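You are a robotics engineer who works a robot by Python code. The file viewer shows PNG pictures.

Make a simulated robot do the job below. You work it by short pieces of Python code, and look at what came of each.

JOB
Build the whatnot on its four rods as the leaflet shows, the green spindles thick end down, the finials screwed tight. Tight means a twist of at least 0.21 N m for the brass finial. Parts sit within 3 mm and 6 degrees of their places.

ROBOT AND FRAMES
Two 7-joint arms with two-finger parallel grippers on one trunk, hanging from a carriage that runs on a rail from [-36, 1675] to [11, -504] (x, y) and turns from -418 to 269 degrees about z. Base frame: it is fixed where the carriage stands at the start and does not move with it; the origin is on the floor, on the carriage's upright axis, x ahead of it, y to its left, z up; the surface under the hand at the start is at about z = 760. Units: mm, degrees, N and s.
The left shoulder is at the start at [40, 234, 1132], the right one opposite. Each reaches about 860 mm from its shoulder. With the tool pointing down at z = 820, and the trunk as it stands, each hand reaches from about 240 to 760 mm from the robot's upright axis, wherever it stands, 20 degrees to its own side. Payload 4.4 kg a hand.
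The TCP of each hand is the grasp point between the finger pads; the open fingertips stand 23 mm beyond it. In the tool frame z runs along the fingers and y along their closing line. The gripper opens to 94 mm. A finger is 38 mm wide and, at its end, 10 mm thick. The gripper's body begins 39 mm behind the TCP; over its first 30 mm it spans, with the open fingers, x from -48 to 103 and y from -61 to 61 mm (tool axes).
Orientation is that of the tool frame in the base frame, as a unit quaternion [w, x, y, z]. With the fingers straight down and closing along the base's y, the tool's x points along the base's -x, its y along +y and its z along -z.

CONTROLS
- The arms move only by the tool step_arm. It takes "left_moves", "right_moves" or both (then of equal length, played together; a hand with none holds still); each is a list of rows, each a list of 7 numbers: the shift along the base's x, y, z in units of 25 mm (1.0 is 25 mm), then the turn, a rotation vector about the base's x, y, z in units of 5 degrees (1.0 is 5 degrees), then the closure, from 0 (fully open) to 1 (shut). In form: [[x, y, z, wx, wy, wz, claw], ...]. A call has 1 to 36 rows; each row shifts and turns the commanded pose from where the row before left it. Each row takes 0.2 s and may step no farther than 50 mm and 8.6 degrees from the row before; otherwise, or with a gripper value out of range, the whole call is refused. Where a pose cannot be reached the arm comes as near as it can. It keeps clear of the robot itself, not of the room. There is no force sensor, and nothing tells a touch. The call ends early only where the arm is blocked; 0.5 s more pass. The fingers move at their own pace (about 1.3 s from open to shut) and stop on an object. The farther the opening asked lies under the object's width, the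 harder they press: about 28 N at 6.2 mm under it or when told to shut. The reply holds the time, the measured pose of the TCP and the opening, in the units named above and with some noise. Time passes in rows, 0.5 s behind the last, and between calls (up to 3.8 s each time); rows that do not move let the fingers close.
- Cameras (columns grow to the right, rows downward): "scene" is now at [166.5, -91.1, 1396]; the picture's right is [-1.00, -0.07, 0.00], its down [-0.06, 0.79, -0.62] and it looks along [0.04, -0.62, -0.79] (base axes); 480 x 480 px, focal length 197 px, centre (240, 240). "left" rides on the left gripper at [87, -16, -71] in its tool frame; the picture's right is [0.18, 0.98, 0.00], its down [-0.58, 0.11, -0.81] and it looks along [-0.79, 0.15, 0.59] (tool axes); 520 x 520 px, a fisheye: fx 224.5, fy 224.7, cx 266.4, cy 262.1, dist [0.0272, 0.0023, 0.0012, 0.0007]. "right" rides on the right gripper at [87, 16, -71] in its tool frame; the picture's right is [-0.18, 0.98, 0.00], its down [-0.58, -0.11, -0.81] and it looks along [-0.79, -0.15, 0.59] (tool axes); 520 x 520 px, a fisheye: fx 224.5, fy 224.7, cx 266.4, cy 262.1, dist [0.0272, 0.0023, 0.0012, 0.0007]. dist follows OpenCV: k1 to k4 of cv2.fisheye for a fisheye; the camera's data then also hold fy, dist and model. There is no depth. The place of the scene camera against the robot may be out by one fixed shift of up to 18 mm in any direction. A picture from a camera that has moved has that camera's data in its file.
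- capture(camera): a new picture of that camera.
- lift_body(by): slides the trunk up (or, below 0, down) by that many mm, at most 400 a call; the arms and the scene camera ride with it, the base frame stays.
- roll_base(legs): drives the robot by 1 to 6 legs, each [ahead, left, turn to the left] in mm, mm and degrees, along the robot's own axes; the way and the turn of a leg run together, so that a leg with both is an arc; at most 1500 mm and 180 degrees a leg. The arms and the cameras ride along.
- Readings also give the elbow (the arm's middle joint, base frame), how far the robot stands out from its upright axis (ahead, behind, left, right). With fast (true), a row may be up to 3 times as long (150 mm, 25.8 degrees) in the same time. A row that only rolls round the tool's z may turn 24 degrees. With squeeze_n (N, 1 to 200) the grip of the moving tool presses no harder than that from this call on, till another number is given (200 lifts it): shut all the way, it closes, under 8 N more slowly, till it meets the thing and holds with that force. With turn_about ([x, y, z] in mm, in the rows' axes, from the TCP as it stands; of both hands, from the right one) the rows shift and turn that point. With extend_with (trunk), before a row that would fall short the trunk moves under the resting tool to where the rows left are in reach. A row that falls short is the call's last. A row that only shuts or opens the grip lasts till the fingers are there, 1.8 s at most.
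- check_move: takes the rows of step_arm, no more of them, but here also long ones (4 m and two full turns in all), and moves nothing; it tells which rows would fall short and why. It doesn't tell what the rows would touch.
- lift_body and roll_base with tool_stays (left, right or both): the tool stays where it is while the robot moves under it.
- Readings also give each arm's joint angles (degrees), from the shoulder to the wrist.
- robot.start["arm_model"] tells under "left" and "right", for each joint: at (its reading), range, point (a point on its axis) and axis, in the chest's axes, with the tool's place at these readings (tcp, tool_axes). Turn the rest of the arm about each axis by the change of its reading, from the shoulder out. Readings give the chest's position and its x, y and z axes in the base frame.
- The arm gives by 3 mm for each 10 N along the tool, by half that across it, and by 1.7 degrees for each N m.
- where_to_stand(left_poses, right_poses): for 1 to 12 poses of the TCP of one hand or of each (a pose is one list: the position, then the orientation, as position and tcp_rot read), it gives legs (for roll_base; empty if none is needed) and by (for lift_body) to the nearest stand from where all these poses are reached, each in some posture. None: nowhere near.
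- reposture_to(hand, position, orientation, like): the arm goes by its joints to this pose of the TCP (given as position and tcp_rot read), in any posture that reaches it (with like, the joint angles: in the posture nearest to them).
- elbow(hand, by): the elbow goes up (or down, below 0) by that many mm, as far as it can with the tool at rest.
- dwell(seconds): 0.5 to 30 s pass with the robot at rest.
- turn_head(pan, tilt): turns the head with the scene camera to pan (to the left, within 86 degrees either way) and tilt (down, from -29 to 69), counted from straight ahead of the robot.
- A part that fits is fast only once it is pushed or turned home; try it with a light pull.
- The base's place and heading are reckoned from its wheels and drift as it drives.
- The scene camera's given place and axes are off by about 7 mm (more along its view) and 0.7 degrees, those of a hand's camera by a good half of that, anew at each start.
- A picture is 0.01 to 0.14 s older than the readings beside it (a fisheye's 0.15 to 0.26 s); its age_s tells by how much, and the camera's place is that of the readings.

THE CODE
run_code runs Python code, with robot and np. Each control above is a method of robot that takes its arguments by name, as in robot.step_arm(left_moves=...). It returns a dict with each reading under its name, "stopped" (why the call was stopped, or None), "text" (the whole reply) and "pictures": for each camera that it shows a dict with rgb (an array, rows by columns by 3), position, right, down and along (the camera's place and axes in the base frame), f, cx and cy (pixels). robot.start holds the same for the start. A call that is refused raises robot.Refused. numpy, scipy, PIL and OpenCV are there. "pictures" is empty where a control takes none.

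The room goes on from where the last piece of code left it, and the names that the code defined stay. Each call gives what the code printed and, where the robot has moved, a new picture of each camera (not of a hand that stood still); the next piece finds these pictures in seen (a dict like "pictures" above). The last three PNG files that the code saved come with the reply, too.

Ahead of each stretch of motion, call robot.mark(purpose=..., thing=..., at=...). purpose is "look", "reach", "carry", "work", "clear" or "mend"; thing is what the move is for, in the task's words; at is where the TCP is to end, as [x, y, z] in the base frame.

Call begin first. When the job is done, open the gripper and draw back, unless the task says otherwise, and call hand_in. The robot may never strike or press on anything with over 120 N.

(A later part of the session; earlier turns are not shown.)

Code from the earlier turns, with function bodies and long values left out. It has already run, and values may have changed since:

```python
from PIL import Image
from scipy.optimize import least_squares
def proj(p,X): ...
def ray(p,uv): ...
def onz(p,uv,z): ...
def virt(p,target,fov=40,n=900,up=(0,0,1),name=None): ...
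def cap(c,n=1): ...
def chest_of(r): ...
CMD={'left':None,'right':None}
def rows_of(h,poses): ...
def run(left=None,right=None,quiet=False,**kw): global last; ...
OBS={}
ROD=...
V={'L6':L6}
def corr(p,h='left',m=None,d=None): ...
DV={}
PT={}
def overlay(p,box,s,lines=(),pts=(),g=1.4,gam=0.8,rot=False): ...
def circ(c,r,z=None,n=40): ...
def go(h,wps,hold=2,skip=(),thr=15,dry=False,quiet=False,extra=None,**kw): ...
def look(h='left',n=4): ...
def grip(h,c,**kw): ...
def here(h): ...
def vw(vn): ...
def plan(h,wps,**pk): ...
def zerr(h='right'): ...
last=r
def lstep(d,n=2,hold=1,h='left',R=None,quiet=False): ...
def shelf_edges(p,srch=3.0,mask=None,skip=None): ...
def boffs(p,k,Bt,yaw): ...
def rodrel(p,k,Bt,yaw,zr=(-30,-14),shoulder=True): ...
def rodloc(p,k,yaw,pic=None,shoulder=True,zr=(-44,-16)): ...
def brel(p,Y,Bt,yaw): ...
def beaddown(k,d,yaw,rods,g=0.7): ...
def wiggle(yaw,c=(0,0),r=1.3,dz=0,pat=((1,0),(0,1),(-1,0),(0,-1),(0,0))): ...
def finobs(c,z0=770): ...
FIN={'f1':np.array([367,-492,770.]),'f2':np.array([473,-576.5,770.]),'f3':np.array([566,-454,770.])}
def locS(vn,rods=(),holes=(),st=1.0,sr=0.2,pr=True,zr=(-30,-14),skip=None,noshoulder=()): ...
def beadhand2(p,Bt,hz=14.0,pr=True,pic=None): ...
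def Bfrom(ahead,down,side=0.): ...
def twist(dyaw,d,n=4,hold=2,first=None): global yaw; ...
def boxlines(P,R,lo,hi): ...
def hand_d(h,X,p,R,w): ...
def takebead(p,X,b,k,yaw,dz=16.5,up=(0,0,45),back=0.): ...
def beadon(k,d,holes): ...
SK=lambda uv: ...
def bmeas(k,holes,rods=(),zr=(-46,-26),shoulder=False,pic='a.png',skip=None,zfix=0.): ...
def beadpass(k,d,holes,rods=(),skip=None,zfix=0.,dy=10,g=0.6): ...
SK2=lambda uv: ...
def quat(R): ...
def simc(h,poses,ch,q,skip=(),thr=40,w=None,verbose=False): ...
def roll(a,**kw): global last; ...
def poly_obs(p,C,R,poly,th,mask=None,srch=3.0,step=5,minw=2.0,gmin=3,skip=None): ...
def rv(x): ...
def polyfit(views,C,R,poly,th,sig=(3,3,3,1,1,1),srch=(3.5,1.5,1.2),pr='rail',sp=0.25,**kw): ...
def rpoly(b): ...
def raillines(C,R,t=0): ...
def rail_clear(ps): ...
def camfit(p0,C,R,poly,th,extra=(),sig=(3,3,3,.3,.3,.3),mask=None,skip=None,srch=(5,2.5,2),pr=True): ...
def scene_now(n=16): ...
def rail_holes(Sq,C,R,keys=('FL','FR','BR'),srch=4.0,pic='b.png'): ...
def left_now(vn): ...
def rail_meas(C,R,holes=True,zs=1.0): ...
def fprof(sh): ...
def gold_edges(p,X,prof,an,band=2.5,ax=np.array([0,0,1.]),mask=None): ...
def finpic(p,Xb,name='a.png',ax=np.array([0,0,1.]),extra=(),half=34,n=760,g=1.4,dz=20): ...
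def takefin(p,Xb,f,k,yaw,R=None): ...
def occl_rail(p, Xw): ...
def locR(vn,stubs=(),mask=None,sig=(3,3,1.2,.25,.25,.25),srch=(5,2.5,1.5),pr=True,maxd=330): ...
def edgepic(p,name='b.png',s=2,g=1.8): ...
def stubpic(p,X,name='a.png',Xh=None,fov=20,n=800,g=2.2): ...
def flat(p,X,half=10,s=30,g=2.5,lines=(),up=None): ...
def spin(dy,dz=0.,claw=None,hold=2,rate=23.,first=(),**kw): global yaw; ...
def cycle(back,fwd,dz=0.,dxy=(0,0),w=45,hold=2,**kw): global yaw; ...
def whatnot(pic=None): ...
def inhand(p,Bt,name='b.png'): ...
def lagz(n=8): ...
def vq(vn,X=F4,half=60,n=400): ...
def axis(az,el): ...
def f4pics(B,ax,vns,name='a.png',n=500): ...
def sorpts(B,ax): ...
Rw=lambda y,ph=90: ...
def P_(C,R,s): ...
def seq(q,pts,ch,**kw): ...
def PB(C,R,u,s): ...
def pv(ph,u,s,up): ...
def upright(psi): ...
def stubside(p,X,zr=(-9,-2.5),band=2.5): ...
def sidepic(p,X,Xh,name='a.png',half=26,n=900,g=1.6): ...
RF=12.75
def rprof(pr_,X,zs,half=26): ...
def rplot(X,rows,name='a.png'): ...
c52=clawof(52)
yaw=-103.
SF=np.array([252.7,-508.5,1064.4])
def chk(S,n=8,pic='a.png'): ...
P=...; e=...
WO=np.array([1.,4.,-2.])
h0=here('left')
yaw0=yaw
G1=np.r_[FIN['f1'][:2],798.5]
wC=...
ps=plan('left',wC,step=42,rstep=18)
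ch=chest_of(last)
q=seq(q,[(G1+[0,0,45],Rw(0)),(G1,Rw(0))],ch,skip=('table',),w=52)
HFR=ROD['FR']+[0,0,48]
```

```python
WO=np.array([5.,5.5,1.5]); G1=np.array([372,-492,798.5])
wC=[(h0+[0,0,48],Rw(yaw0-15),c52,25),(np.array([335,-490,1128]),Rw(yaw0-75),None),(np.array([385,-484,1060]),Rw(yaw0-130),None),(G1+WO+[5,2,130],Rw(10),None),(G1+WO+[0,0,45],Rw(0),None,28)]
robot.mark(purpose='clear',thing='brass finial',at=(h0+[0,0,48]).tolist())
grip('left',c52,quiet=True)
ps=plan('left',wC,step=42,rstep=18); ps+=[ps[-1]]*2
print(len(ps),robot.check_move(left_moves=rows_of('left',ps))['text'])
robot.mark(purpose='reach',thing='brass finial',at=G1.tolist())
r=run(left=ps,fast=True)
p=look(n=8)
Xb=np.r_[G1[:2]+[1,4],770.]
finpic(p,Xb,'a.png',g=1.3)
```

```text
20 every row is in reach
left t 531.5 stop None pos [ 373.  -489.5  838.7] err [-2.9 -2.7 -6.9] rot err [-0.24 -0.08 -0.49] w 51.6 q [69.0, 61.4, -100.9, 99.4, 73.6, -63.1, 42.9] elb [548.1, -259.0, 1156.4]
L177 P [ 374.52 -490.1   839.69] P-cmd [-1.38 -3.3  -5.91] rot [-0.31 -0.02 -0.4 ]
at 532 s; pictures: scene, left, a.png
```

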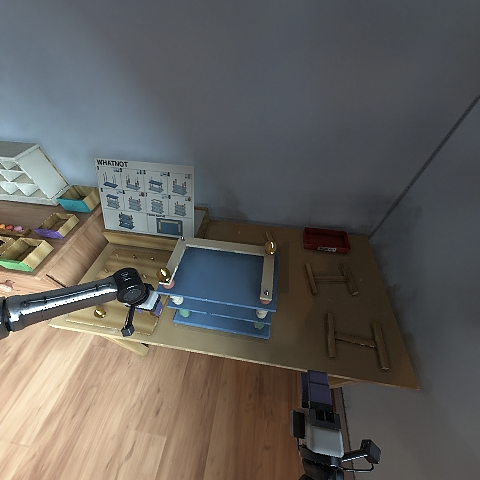

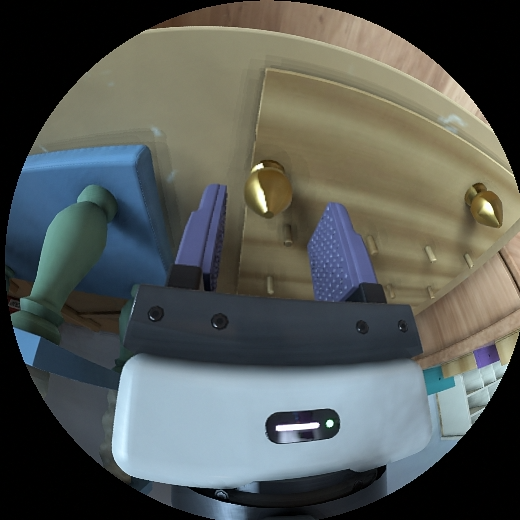

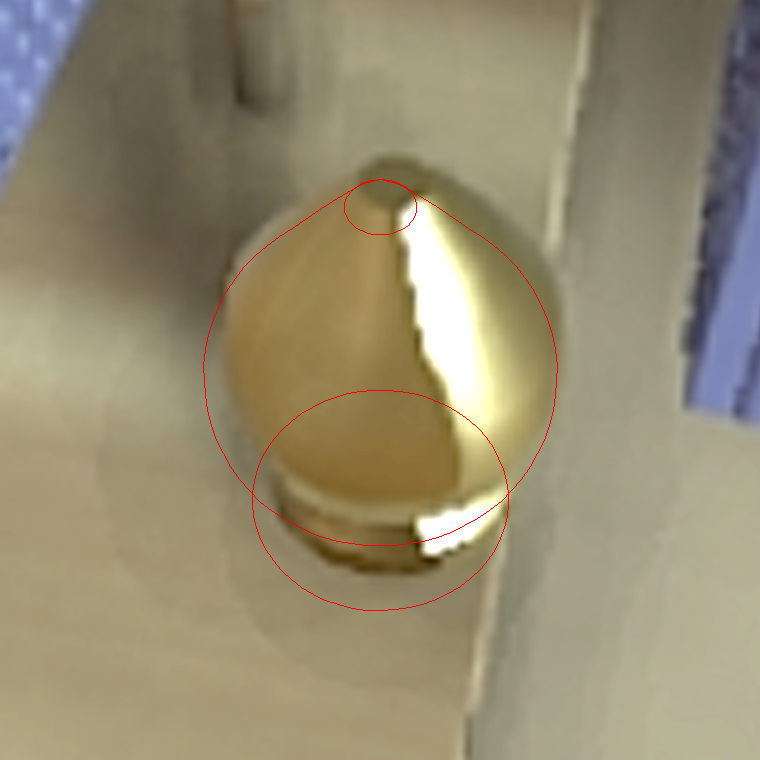

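```python
print([k for k in PT])
def pegtop(p,X,half=9,n=240):
    q=virt(p,X,fov=2*np.degrees(np.arctan(half*2.2/np.linalg.norm(X-p['position']))),n=n); return q
pegs=[np.array([x,y,790.]) for x,y in[(398,-541),(484,-539),(568,-536),(401,-626),(486,-624),(570,-621)]]
ims=[];QQ=[]
for X in pegs:
    q=pegtop(p,X-[0,0,10],n=400); QQ.append(q); ims.append(overlay(q,(0,0,400,400),1,[circ(X,3.5),circ(X,3.5,770)],g=1.3))
W=Image.new('RGB',(1200,800)); [W.paste(im,(400*(i%3),400*(i//3))) for i,im in enumerate(ims)]; W.save('a.png')
q161=vw('L161'); ims=[]
for X in pegs:
    q=pegtop(q161,X-[0,0,10],n=400); ims.append(overlay(q,(0,0,400,400),1,[circ(X,3.5),circ(X,3.5,770)],g=1.3))
W=Image.new('RGB',(1200,800)); [W.paste(im,(400*(i%3),400*(i//3))) for i,im in enumerate(ims)]; W.save('b.png')
```

```text
['bB', 'g1', 'g2', 'g3', 'g4', 'lf0', 'lf1', 'lf10', 'lf11', 'lf12', 'lf13', 'lf15', 'lf17', 'lf19', 'lf2', 'lf22', 'lf28', 'lf29', 'lf3', 'lf4', 'lf6', 'lf9', 'rh1', 'rh2', 'rh3', 'rh4', 's2BL', 's2BR', 's2FL', 's2FR', 'w1', 'w2', 'w3', 'w4', 'dot0', 'dot1', 'dot2', 'rodBL', 'rodBR', 'rodFL', 'rodFR', 's1FL', 's1BL', 's1BR', 'g3b', 'gtBL', 'gtFL']
at 532 s; pictures: a.png, b.png
```

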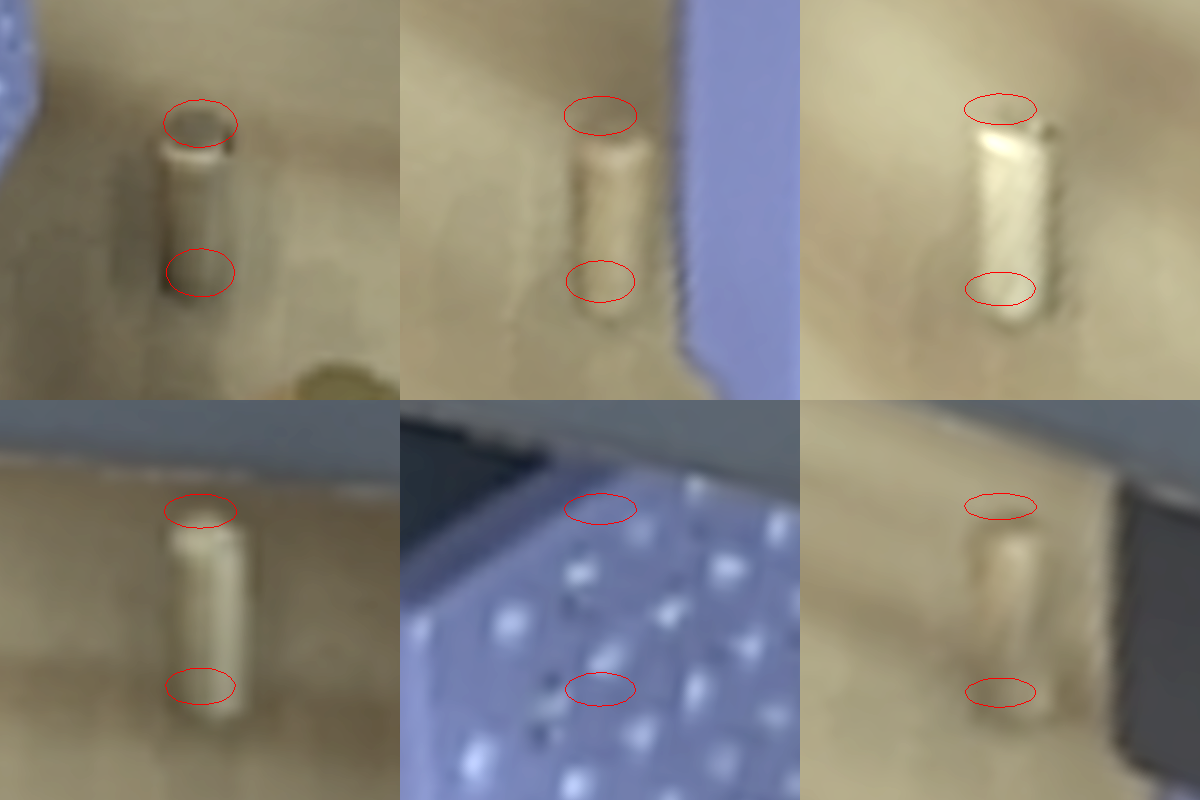

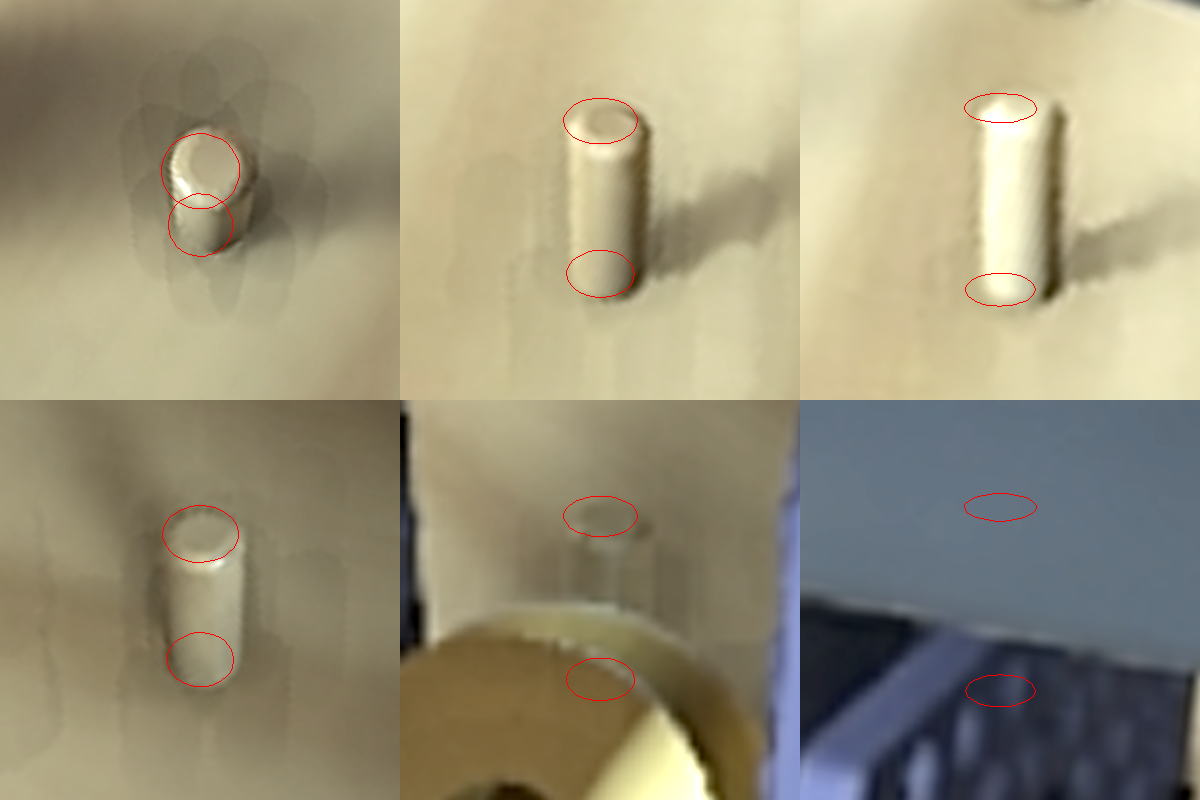

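```python
ob161=[(208,168),(210,124),(212,110),(204,135)]
PEG=[onz(pegtop(q161,X-[0,0,10],n=400),uv,790) for X,uv in zip(pegs,ob161)]; print(np.array(PEG))
ob177=[(195,137),(212,143),(212,137),(206,133)]
uv=np.array([proj(p,q['position']+200*ray(q,u)) for q,u in zip(QQ,ob177)])
s=least_squares(lambda d:np.r_[((proj(corr(V['L177'],'left',None,d),np.array(PEG))-uv)/0.4).ravel(),d/np.array([5,5,4,.15,.15,.3])],np.zeros(6)); print(s.x,s.fun.round(1))
DV['L177']=s.x; p=vw('L177')
T=Xb+[0,0,20]; q0=corr(V['L177'],'left'); qv=virt(q0,T,fov=2*np.degrees(np.arctan(34/np.linalg.norm(T-q0['position']))),n=760)
uvt=proj(q0,qv['position']+150*ray(qv,(392,182))); uvb=proj(q0,qv['position']+150*ray(qv,(390,574)))
Xt=onz(p,uvt,813.5); Xr=onz(p,uvb,770); a=Xr-p['position']; a[2]=0; a/=np.linalg.norm(a); print(Xt,Xr+a*RF)
Xb=np.r_[(Xt[:2]+(Xr+a*RF)[:2])/2,770]; finpic(p,Xb,'a.png',g=1.3); print(Xb,p['P'])
```

```text
[[ 398.58 -541.47  790.  ]
 [ 483.56 -540.02  790.  ]
 [ 567.5  -537.22  790.  ]
 [ 400.57 -625.89  790.  ]]
[ 0.08  0.25  2.8   0.03 -0.1  -0.11] [-0.7 -0.6  0.5  1.1 -0.2  0.1  0.5 -0.5  0.   0.1  0.7  0.2 -0.6 -0.4]
[ 373.23 -492.85  813.5 ] [ 373.23 -493.18  770.  ]
[ 373.23 -493.02  770.  ] [ 374.6  -489.84  842.49]
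at 532 s; pictures: a.png
```

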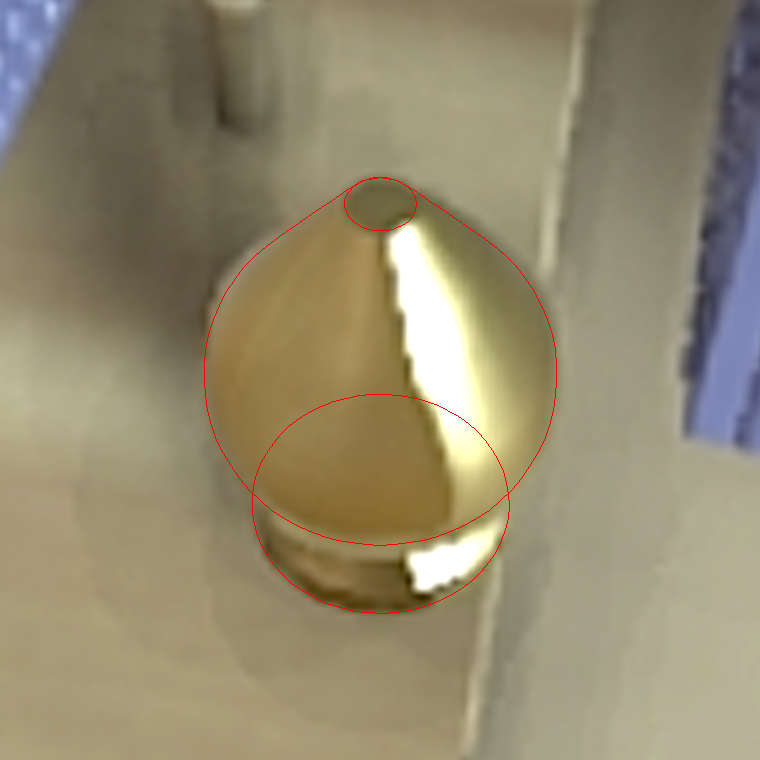

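```python
dv177=DV['L177'].copy()
p1=takefin(p,Xb,None,None,0)
p1=corr(V[p1['name']],'left',None,dv177)
finpic(p1,Xb,'a.png',g=1.3); print(p1['R'].T@(Xb-p1['P']))
```

```text
left t 532.9 stop None pos [ 369.5 -493.6  795.1] err [-5.03 -3.63 -6.51] rot err [-0.32 -0.   -0.65] w 51.6 q [64.8, 57.9, -101.2, 93.9, 72.0, -59.0, 42.3] elb [532.9, -270.1, 1130.6]
L178 P [ 370.4  -493.89  795.24] P-cmd [-4.13 -3.92 -6.37] rot [-0.22 -0.04 -0.42]
[ 0.73  2.68 28.05]
at 533 s; pictures: scene, left, a.png
```

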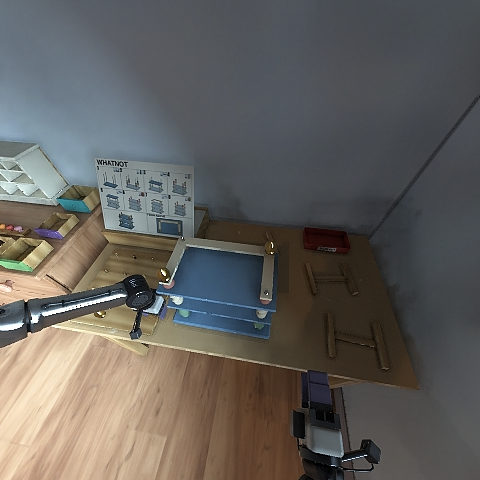

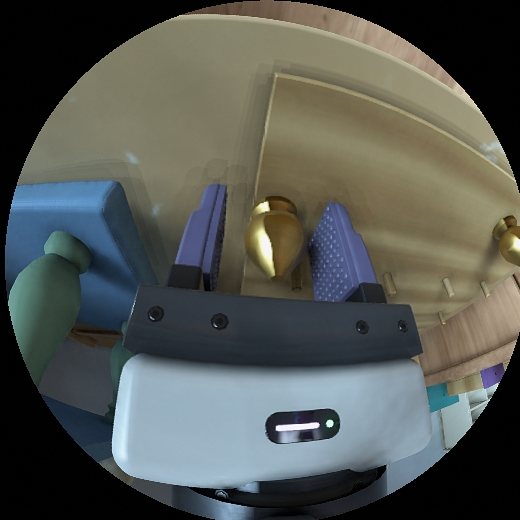

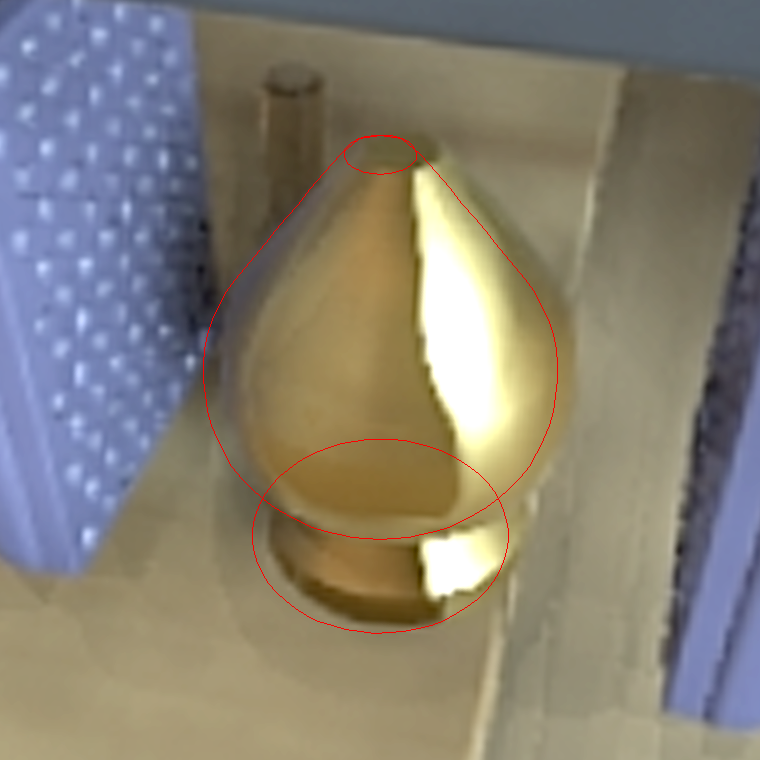

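```python
p0,R0=CMD['left']
r=run(left=[(p0,R0,1.0)]*3)
OBS.pop('f1',None)
if r['left_gripper_width']>25:
    robot.mark(purpose='carry',thing='brass finial',at=(ROD['FR']+[0,0,21]).tolist())
    h=here('left'); r=go('left',[(h+[4,2,50],None,None,17)],hold=0,ease=False)
    print(r['left_gripper_width'])
    if r['left_gripper_width']>25:
        HFR=ROD['FR']+[0,0,48]+WO
        wD=[(np.array([385,-470,1075]),Rw(-10),None),(np.array([330,-447,1138]),Rw(-25),None),(np.array([180,-447,1138]),Rw(-48),None),(HFR+[35,14,8],Rw(-78),None),(HFR,Rw(-80),None,20)]
        r=go('left',wD,step=45,rstep=8,hold=3)
        p=look(n=10); p=locR(p['name'],sig=(8,8,3,.15,.15,.4),maxd=500,srch=(8,4,2,1.5)); edgepic(p)
        Bt=np.array([0.25,0.3,28.1]); Xh=p['P']+p['R']@Bt; print(Xh-ROD['FR'])
        stubpic(p,ROD['FR'],Xh=Xh,fov=26)
```

```text
left t 534.3 stop None pos [ 371.  -492.9  796.6] err [-3.53 -2.93 -5.01] rot err [-0.32 -0.   -0.49] w 31.1 q [64.7, 57.9, -101.2, 93.8, 72.0, -58.9, 42.3] elb [532.9, -270.1, 1130.6]
left t 535.5 stop None pos [ 373.9 -489.4  846.6] err [-4.63 -1.43 -5.01] rot err [-0.32 -0.   -0.65] w 31.1 q [68.5, 61.9, -99.0, 100.1, 73.6, -64.5, 42.6] elb [546.1, -258.2, 1154.6]
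31.1
left t 539.5 stop None pos [  -9.2 -508.6 1109.3] err [-4.46 -0.76 -4.6 ] rot err [-0.02 -0.23 -0.33] w 31.1 q [94.3, 16.6, -89.9, 98.4, 94.3, -91.0, 161.9] elb [310.1, -435.0, 1262.9]
L179 P [  -7.33 -508.95 1109.72] P-cmd [-2.59 -1.11 -4.18] rot [ 0.05 -0.33 -0.23]
L179 d [-3.96 -5.13  1.74 -0.09 -1.04  0.71] n 113 48 med px 0.31 P [ -11.29 -514.08 1111.45]
[-2.18 -0.72 19.56]
at 540 s; pictures: scene, left, b.png, a.png
```

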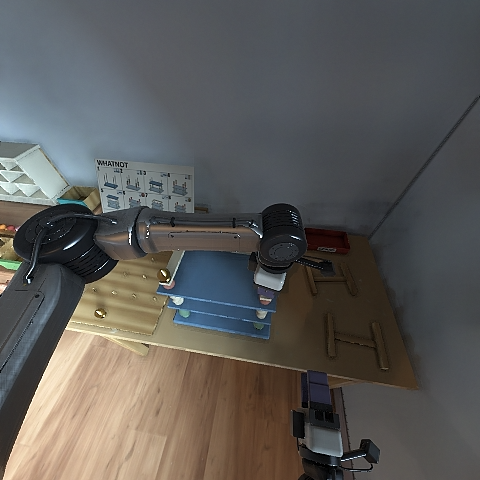

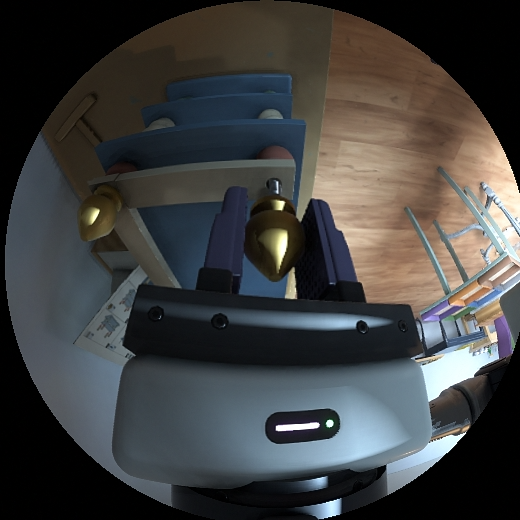

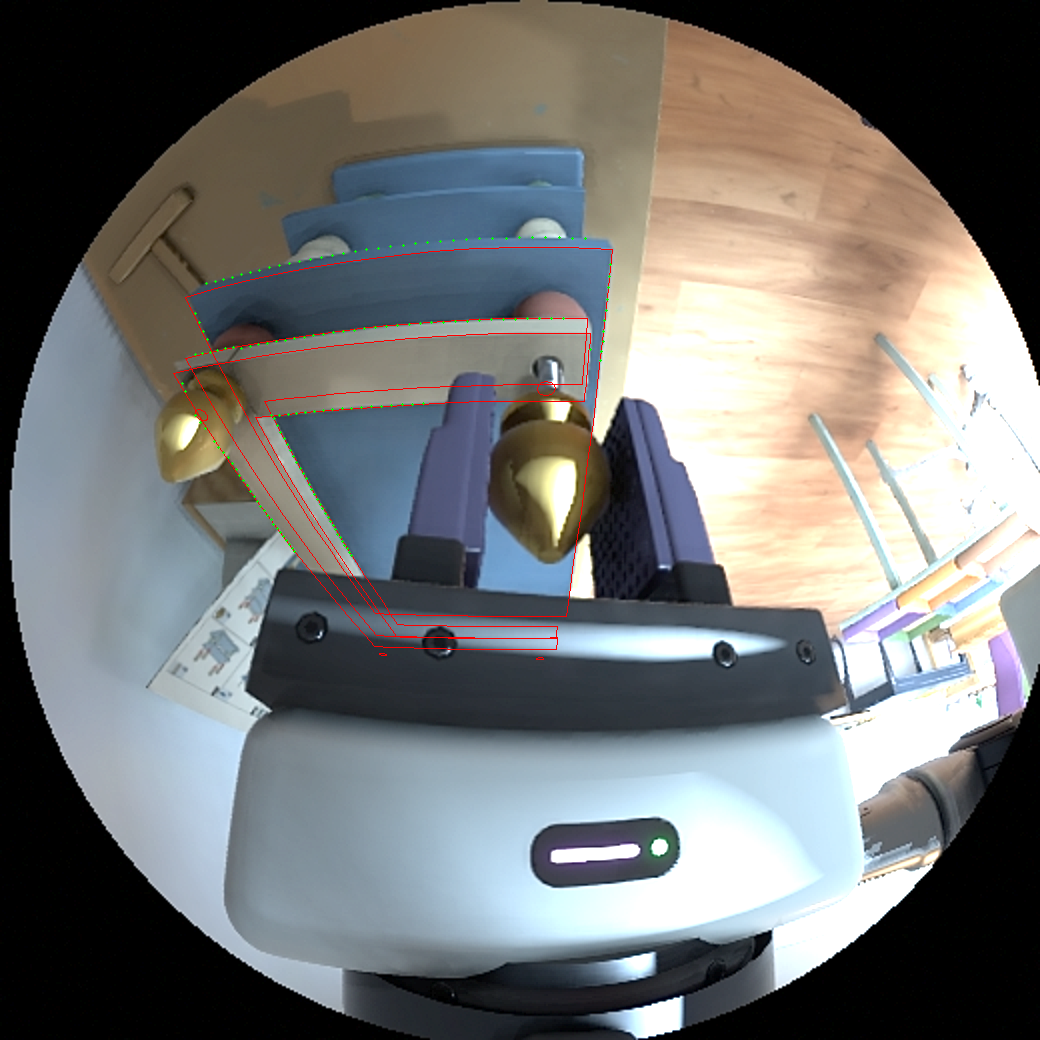

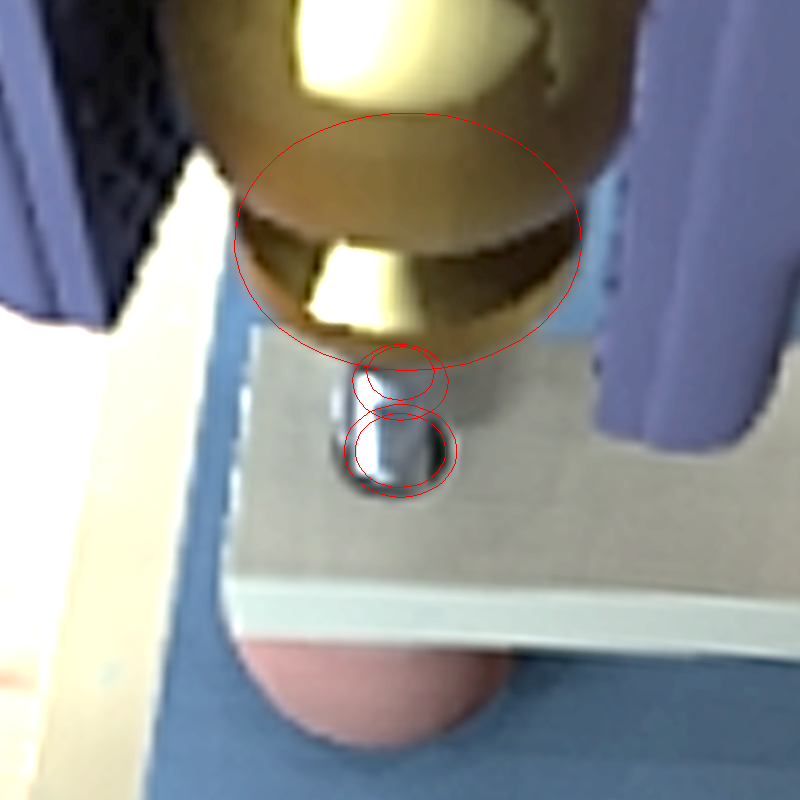

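```python
pr_=rplot(ROD['FR'],[('stub',np.linspace(1059,1063,6)),('flange',np.linspace(1085,1087,4))],'b.png')
T=np.r_[ROD['FR'][:2],1075]; q=virt(pr_,T,fov=2*np.degrees(np.arctan(50/np.linalg.norm(T-pr_['position']))),n=800)
overlay(q,(0,0,800,800),1,[circ(ROD['FR'],4),circ(Xh,RF)],g=1.5).save('a.png')
t,I,rr_=rprof(pr_,ROD['FR'],[1060]); print(rr_)
```

```text
R180 P [-130.3  -343.24  999.44] P-cmd [ 0.28 -4.42  0.03] rot [-0.48 -0.1   0.36]
[-0.75 -0.66  0.  ]
at 540 s; pictures: b.png, a.png
```

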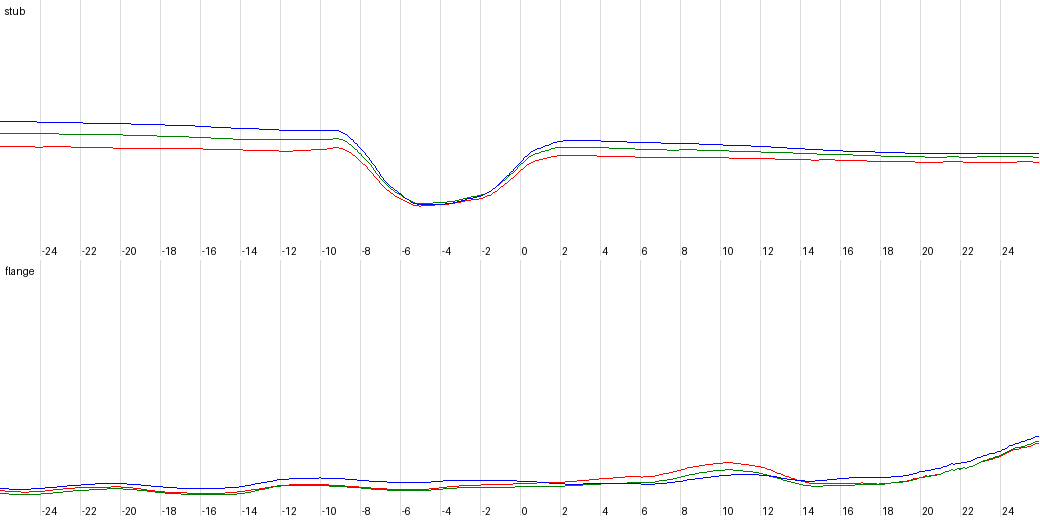

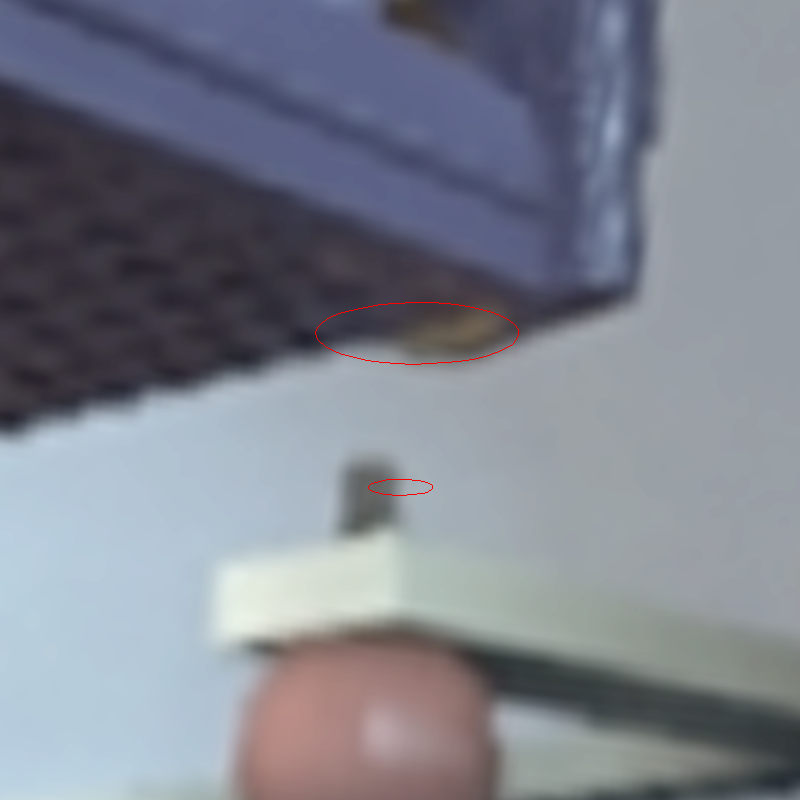

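```python
SR=ROD['FR']+[0.15,0.95,0]; d=np.array([1.8,1.7,-15.3]); h=here('left')
go('left',[(h+[d[0],d[1],d[2]*0.5],None,None,8),(h+d,None,None,8)],hold=2,ease=False)
pp=p; p=look(n=10); p=locR(p['name'],sig=(8,8,3,.15,.15,.4),maxd=500,srch=(8,4,2,1.5))
Xh=p['P']+p['R']@Bt; print(Xh-SR); stubpic(p,SR,name='c.png',Xh=Xh,fov=26)
pr_=rplot(ROD['FR'],[('stub',np.linspace(1059,1063,6)),('flange',np.linspace(1071.5,1074.5,4))],'b.png')
q=virt(pr_,T,fov=2*np.degrees(np.arctan(50/np.linalg.norm(T-pr_['position']))),n=800)
overlay(q,(0,0,800,800),1,[],g=1.5).save('a.png')
```

```text
left t 540.4 stop None pos [  -5.7 -508.6 1093. ] err [-2.76 -2.46 -5.6 ] rot err [ 0.09 -0.24 -0.33] w 31.1 q [92.9, 17.0, -90.7, 99.0, 92.8, -90.0, 162.0] elb [311.7, -432.9, 1256.7]
L181 P [  -5.   -508.25 1095.45] P-cmd [-2.07 -2.11 -3.15] rot [ 0.13 -0.35 -0.3 ]
L181 d [-3.22 -3.81 -0.01 -0.46 -1.08  0.5 ] n 97 47 med px 0.33 P [  -8.22 -512.06 1095.44]
[0.78 0.2  3.54]
R182 P [-130.2  -343.34  999.44] P-cmd [ 0.38 -4.52  0.03] rot [-0.49 -0.1   0.36]
at 540 s; pictures: scene, left, c.png, b.png, a.png
```

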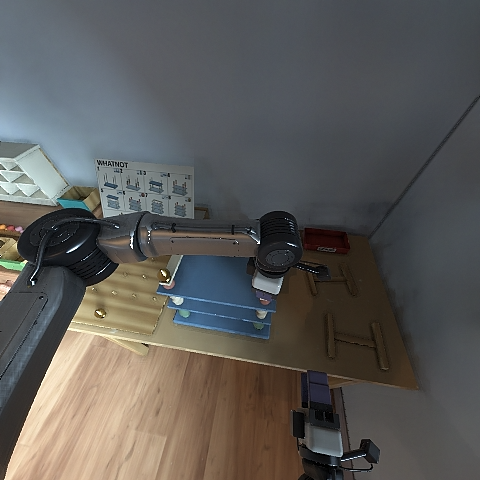

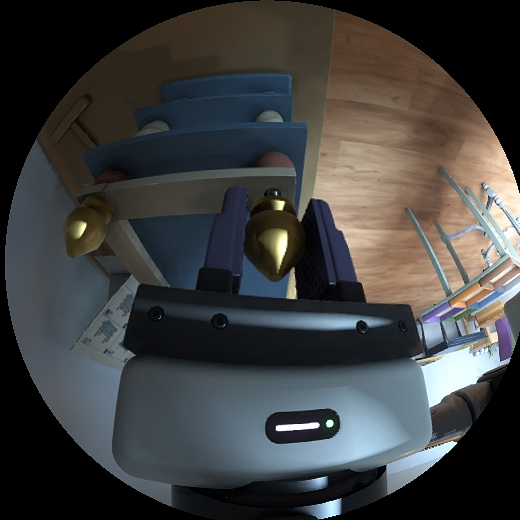

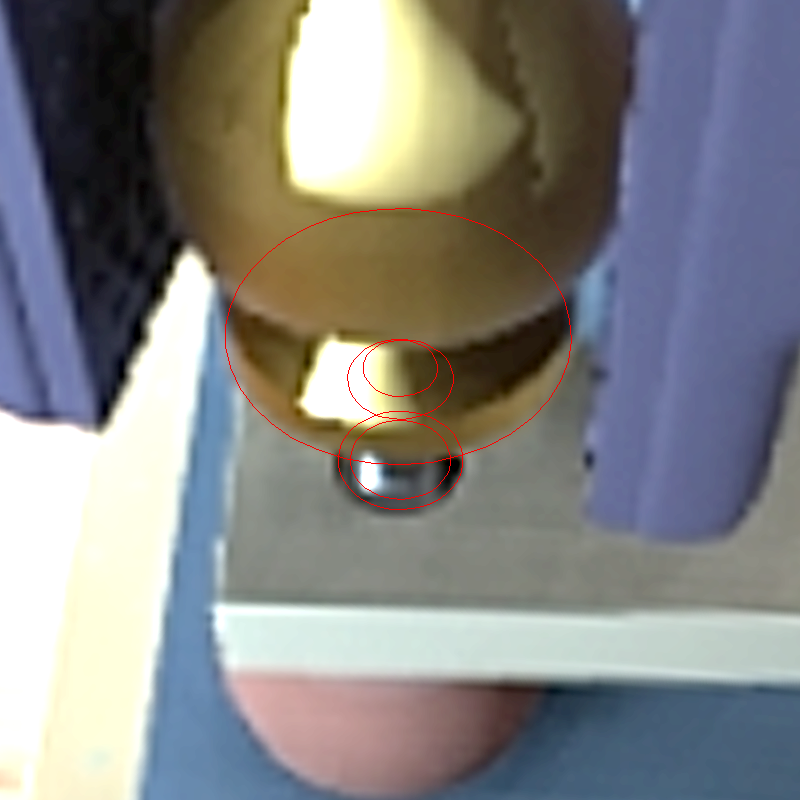

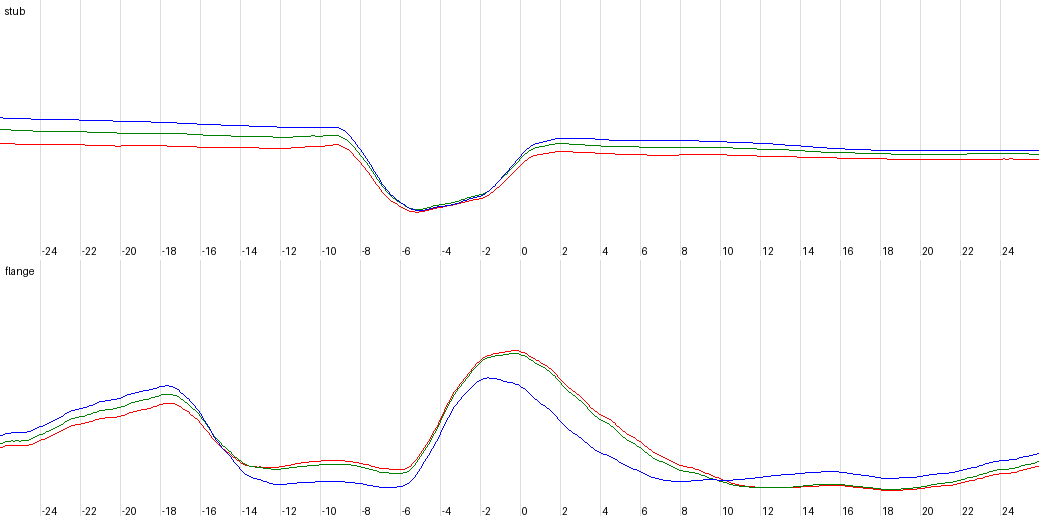

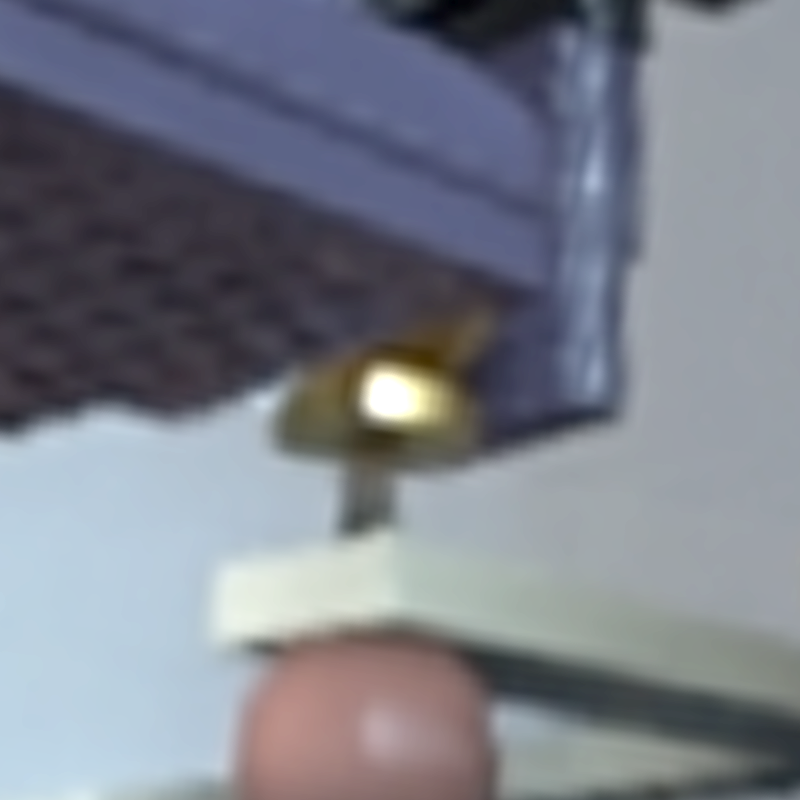

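```python
p0,R0=CMD['left']; z0=zerr('left'); P0=p['P']
r=run(left=[(p0+[0.3,0,-2.5],R0,1.),(p0+[0.3,0,-5.5],R0,1.)]+[(p0+[0.3,0,-8],R0,1.)]*2)
print(z0,zerr('left'))
if zerr('left')-z0<2.2:
    r=lstep([0,0,-6.5],n=3,hold=2); print(z0,zerr('left'))
p=look(n=10); p=locR(p['name'],sig=(8,8,3,.15,.15,.4),maxd=500,srch=(8,4,2,1.5))
Xh=p['P']+p['R']@Bt; print(Xh-SR,p['P']-P0); inhand(p,Bt,'a.png')
```

```text
left t 541.4 stop None pos [  -6.2 -508.5 1090.7] err [-3.56 -2.36  0.1 ] rot err [-0.02 -0.23 -0.33] w 31.1 q [93.8, 17.0, -91.9, 99.1, 93.5, -88.9, 162.0] elb [307.9, -436.5, 1256.4]
-5.597098667089767 0.10290133291027814
L183 P [  -5.14 -509.12 1091.6 ] P-cmd [-2.51 -2.98  1.  ] rot [ 0.06 -0.32 -0.29]
L183 d [-3.05 -3.92  0.56 -0.42 -1.13  0.55] n 99 47 med px 0.29 P [  -8.19 -513.04 1092.16]
[ 0.81 -0.79  0.27] [ 0.02 -0.98 -3.28]
at 541 s; pictures: scene, left, a.png
```

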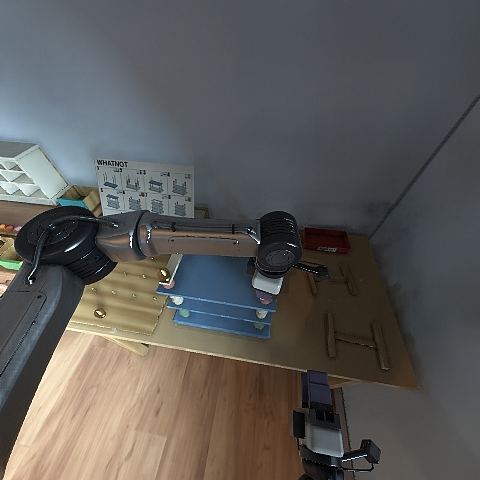

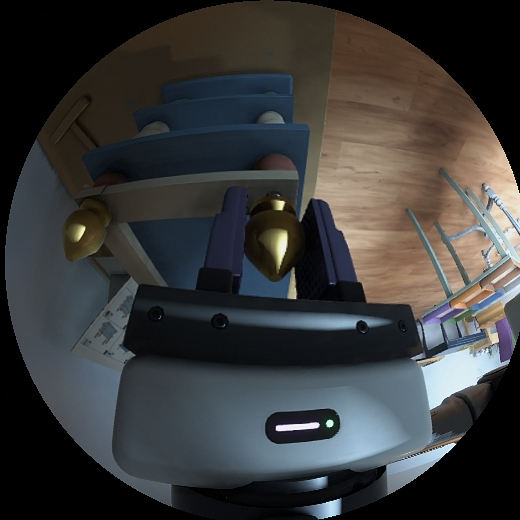

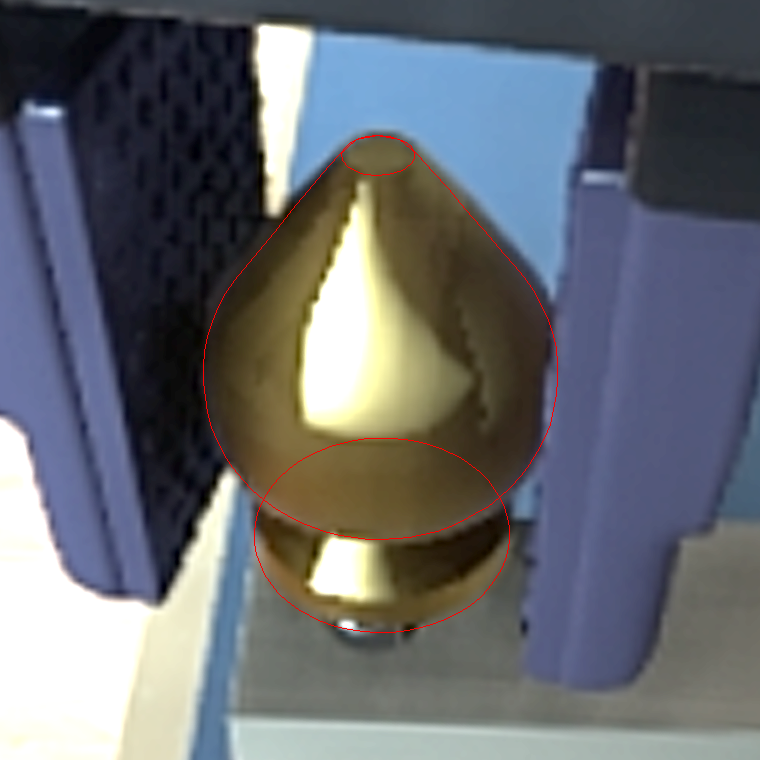

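```python
stubpic(p,SR,name='c.png',Xh=Xh,fov=20)
pr_=rplot(ROD['FR'],[('stub',np.linspace(1059,1062,6)),('flange',np.linspace(1068,1071,4))],'b.png')
q=virt(pr_,T,fov=2*np.degrees(np.arctan(36/np.linalg.norm(T-pr_['position']))),n=800)
overlay(q,(0,0,800,800),1,[],g=1.5).save('a.png')
```

```text
R184 P [-128.95 -344.49 1001.42] P-cmd [ 1.63 -5.67  2.01] rot [-0.48 -0.22  0.27]
at 541 s; pictures: c.png, b.png, a.png
```

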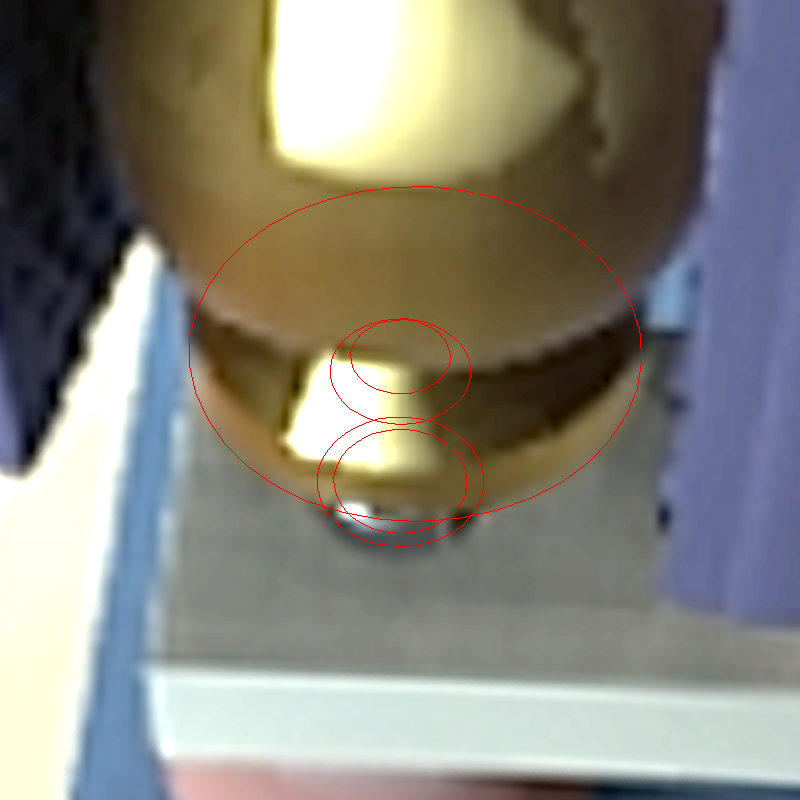

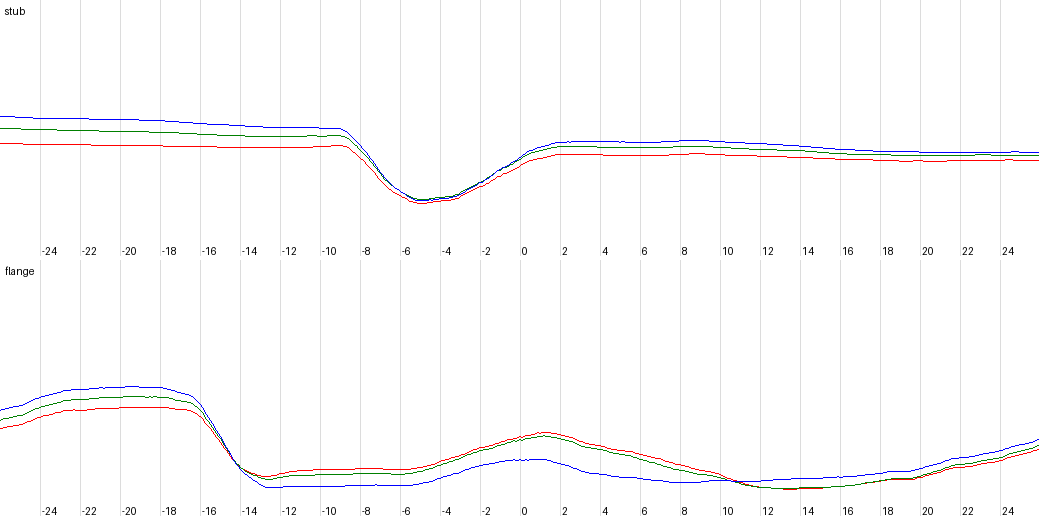

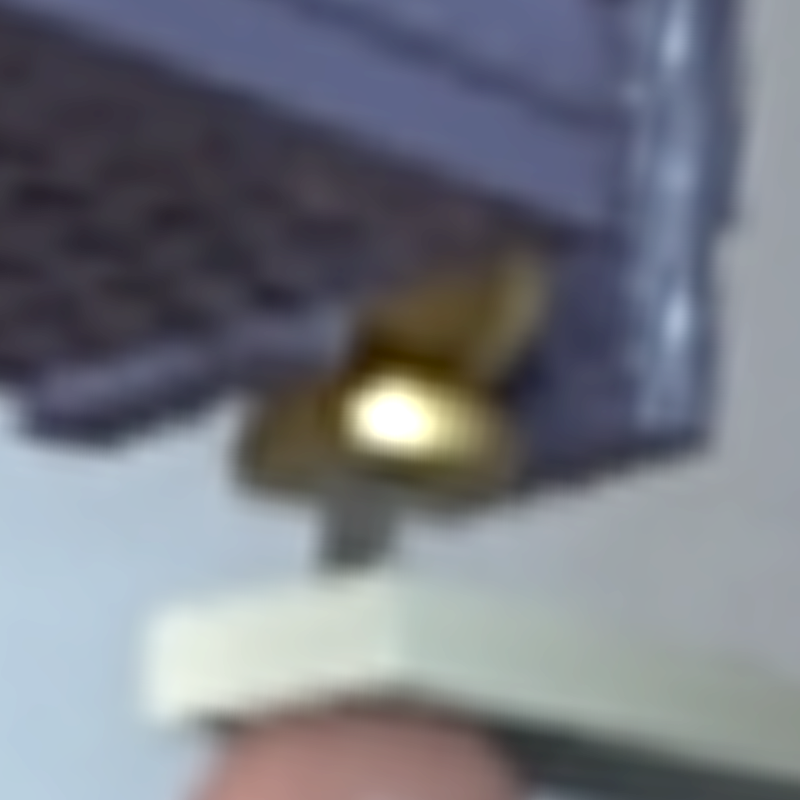

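```python
robot.mark(purpose='mend',thing='brass finial',at=(ROD['FR']+[0,0,21]).tolist())
p0,R0=CMD['left']; P0=p['P']
r=run(left=[(p0+[0,0.3,4.2],R0,1.),(p0+[0,1.6,4.2],R0,1.),(p0+[0,1.6,4.2],R0,1.),(p0+[0,1.6,1.5],R0,1.)]+[(p0+[0,1.6,0],R0,1.)]*2)
print(z0,zerr('left'))
if zerr('left')-z0<2.5:
    r=lstep([0,0,-6.5],n=3,hold=2); print(z0,zerr('left'))
p=look(n=10); p=locR(p['name'],sig=(8,8,3,.15,.15,.4),maxd=500,srch=(8,4,2,1.5))
Xh=p['P']+p['R']@Bt; print(Xh-SR,p['P']-P0); inhand(p,Bt,'a.png')
```

```text
left t 542.7 stop None pos [  -7.  -505.9 1085.5] err [-4.36 -1.36 -5.1 ] rot err [ 0.09 -0.24 -0.33] w 31.1 q [93.3, 17.0, -92.1, 99.4, 93.0, -88.7, 162.4] elb [312.1, -432.9, 1256.5]
-5.597098667089767 -5.097098667089767
left t 543.8 stop None pos [  -7.5 -505.9 1083.5] err [-4.86 -1.36 -0.6 ] rot err [-0.02 -0.23 -0.33] w 31.1 q [93.1, 17.0, -92.2, 99.5, 92.7, -88.5, 162.5] elb [310.5, -435.2, 1253.8]
-5.597098667089767 -0.5970986670897673
L185 P [  -4.61 -505.8  1082.94] P-cmd [-1.97 -1.26 -1.15] rot [ 0.08 -0.35 -0.29]
L185 d [-3.29 -4.81  0.93 -0.84 -1.07  0.4 ] n 91 46 med px 0.32 P [  -7.9  -510.61 1083.87]
[ 1.09  1.45 -8.02] [ 0.29  2.43 -8.29]
at 544 s; pictures: scene, left, a.png
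```

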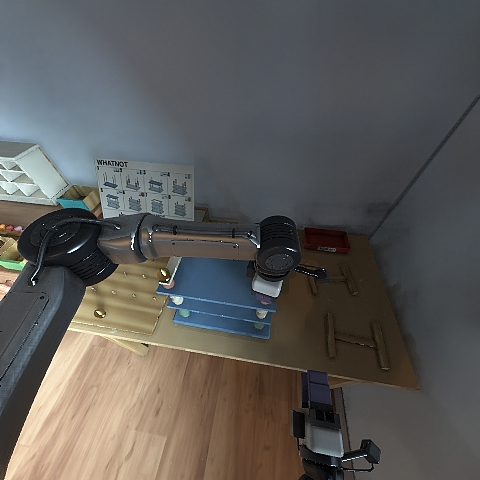

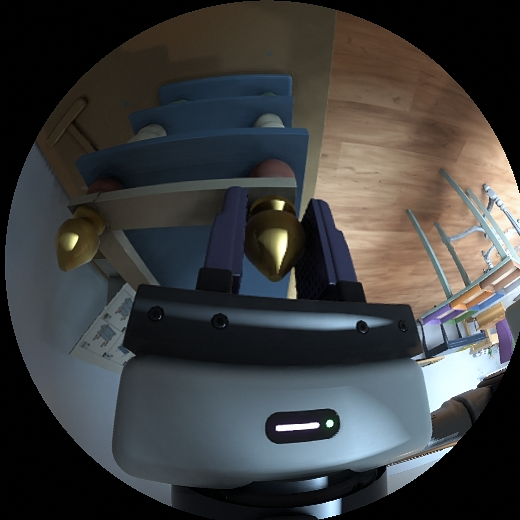

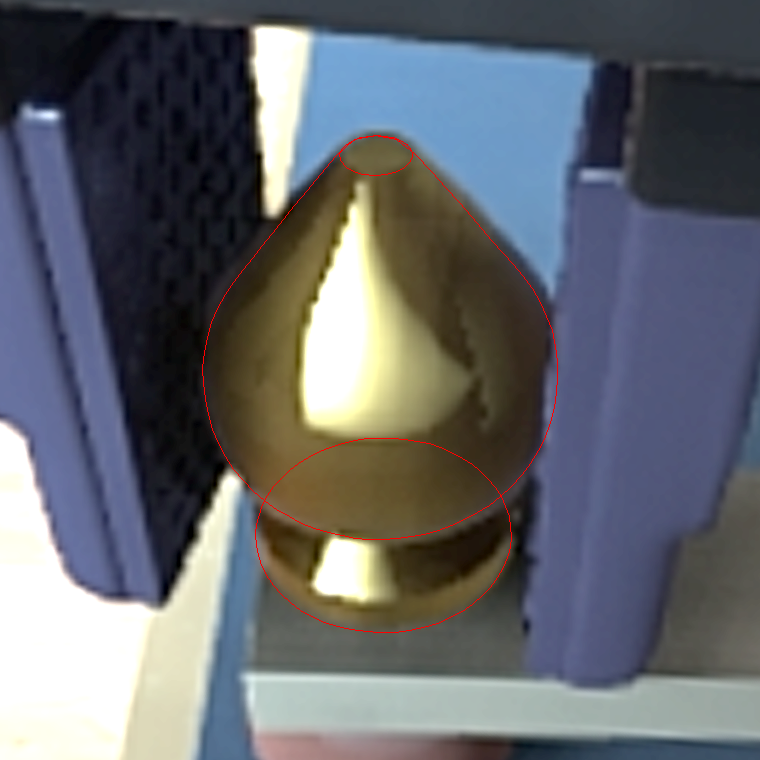

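```python
robot.mark(purpose='work',thing='brass finial',at=(ROD['FR']+[0,0,17]).tolist())
yaw=-80.; zs0=last['left_position'][2]
r=spin(331,hold=3,rate=23.8)
e,P=lagz(); print('lag',e,P)
p=chk(SR)
```

```text
left t 547.3 stop None pos [  -6.9 -506.  1082.1] err [-4.26 -1.46 -2.  ] rot err [ 0.32 -0.53 -0.24] w 31.1 q [91.3, 16.9, -89.9, 99.3, 91.5, -90.8, -168.4] elb [310.7, -434.8, 1241.5]
lag -0.14366376078997972 [  -6.25 -506.12 1082.46]
L186 P [  -6.25 -506.12 1082.46] P-cmd [-3.61 -1.58 -1.64] rot [ 0.26 -0.56 -0.14]
L186 d [-1.35 -6.32  1.26 -0.12 -0.29  0.6 ] n 180 37 med px 0.31 P [  -7.6  -512.43 1083.72]
zerr -2.0
at 547 s; pictures: scene, left, a.png
```

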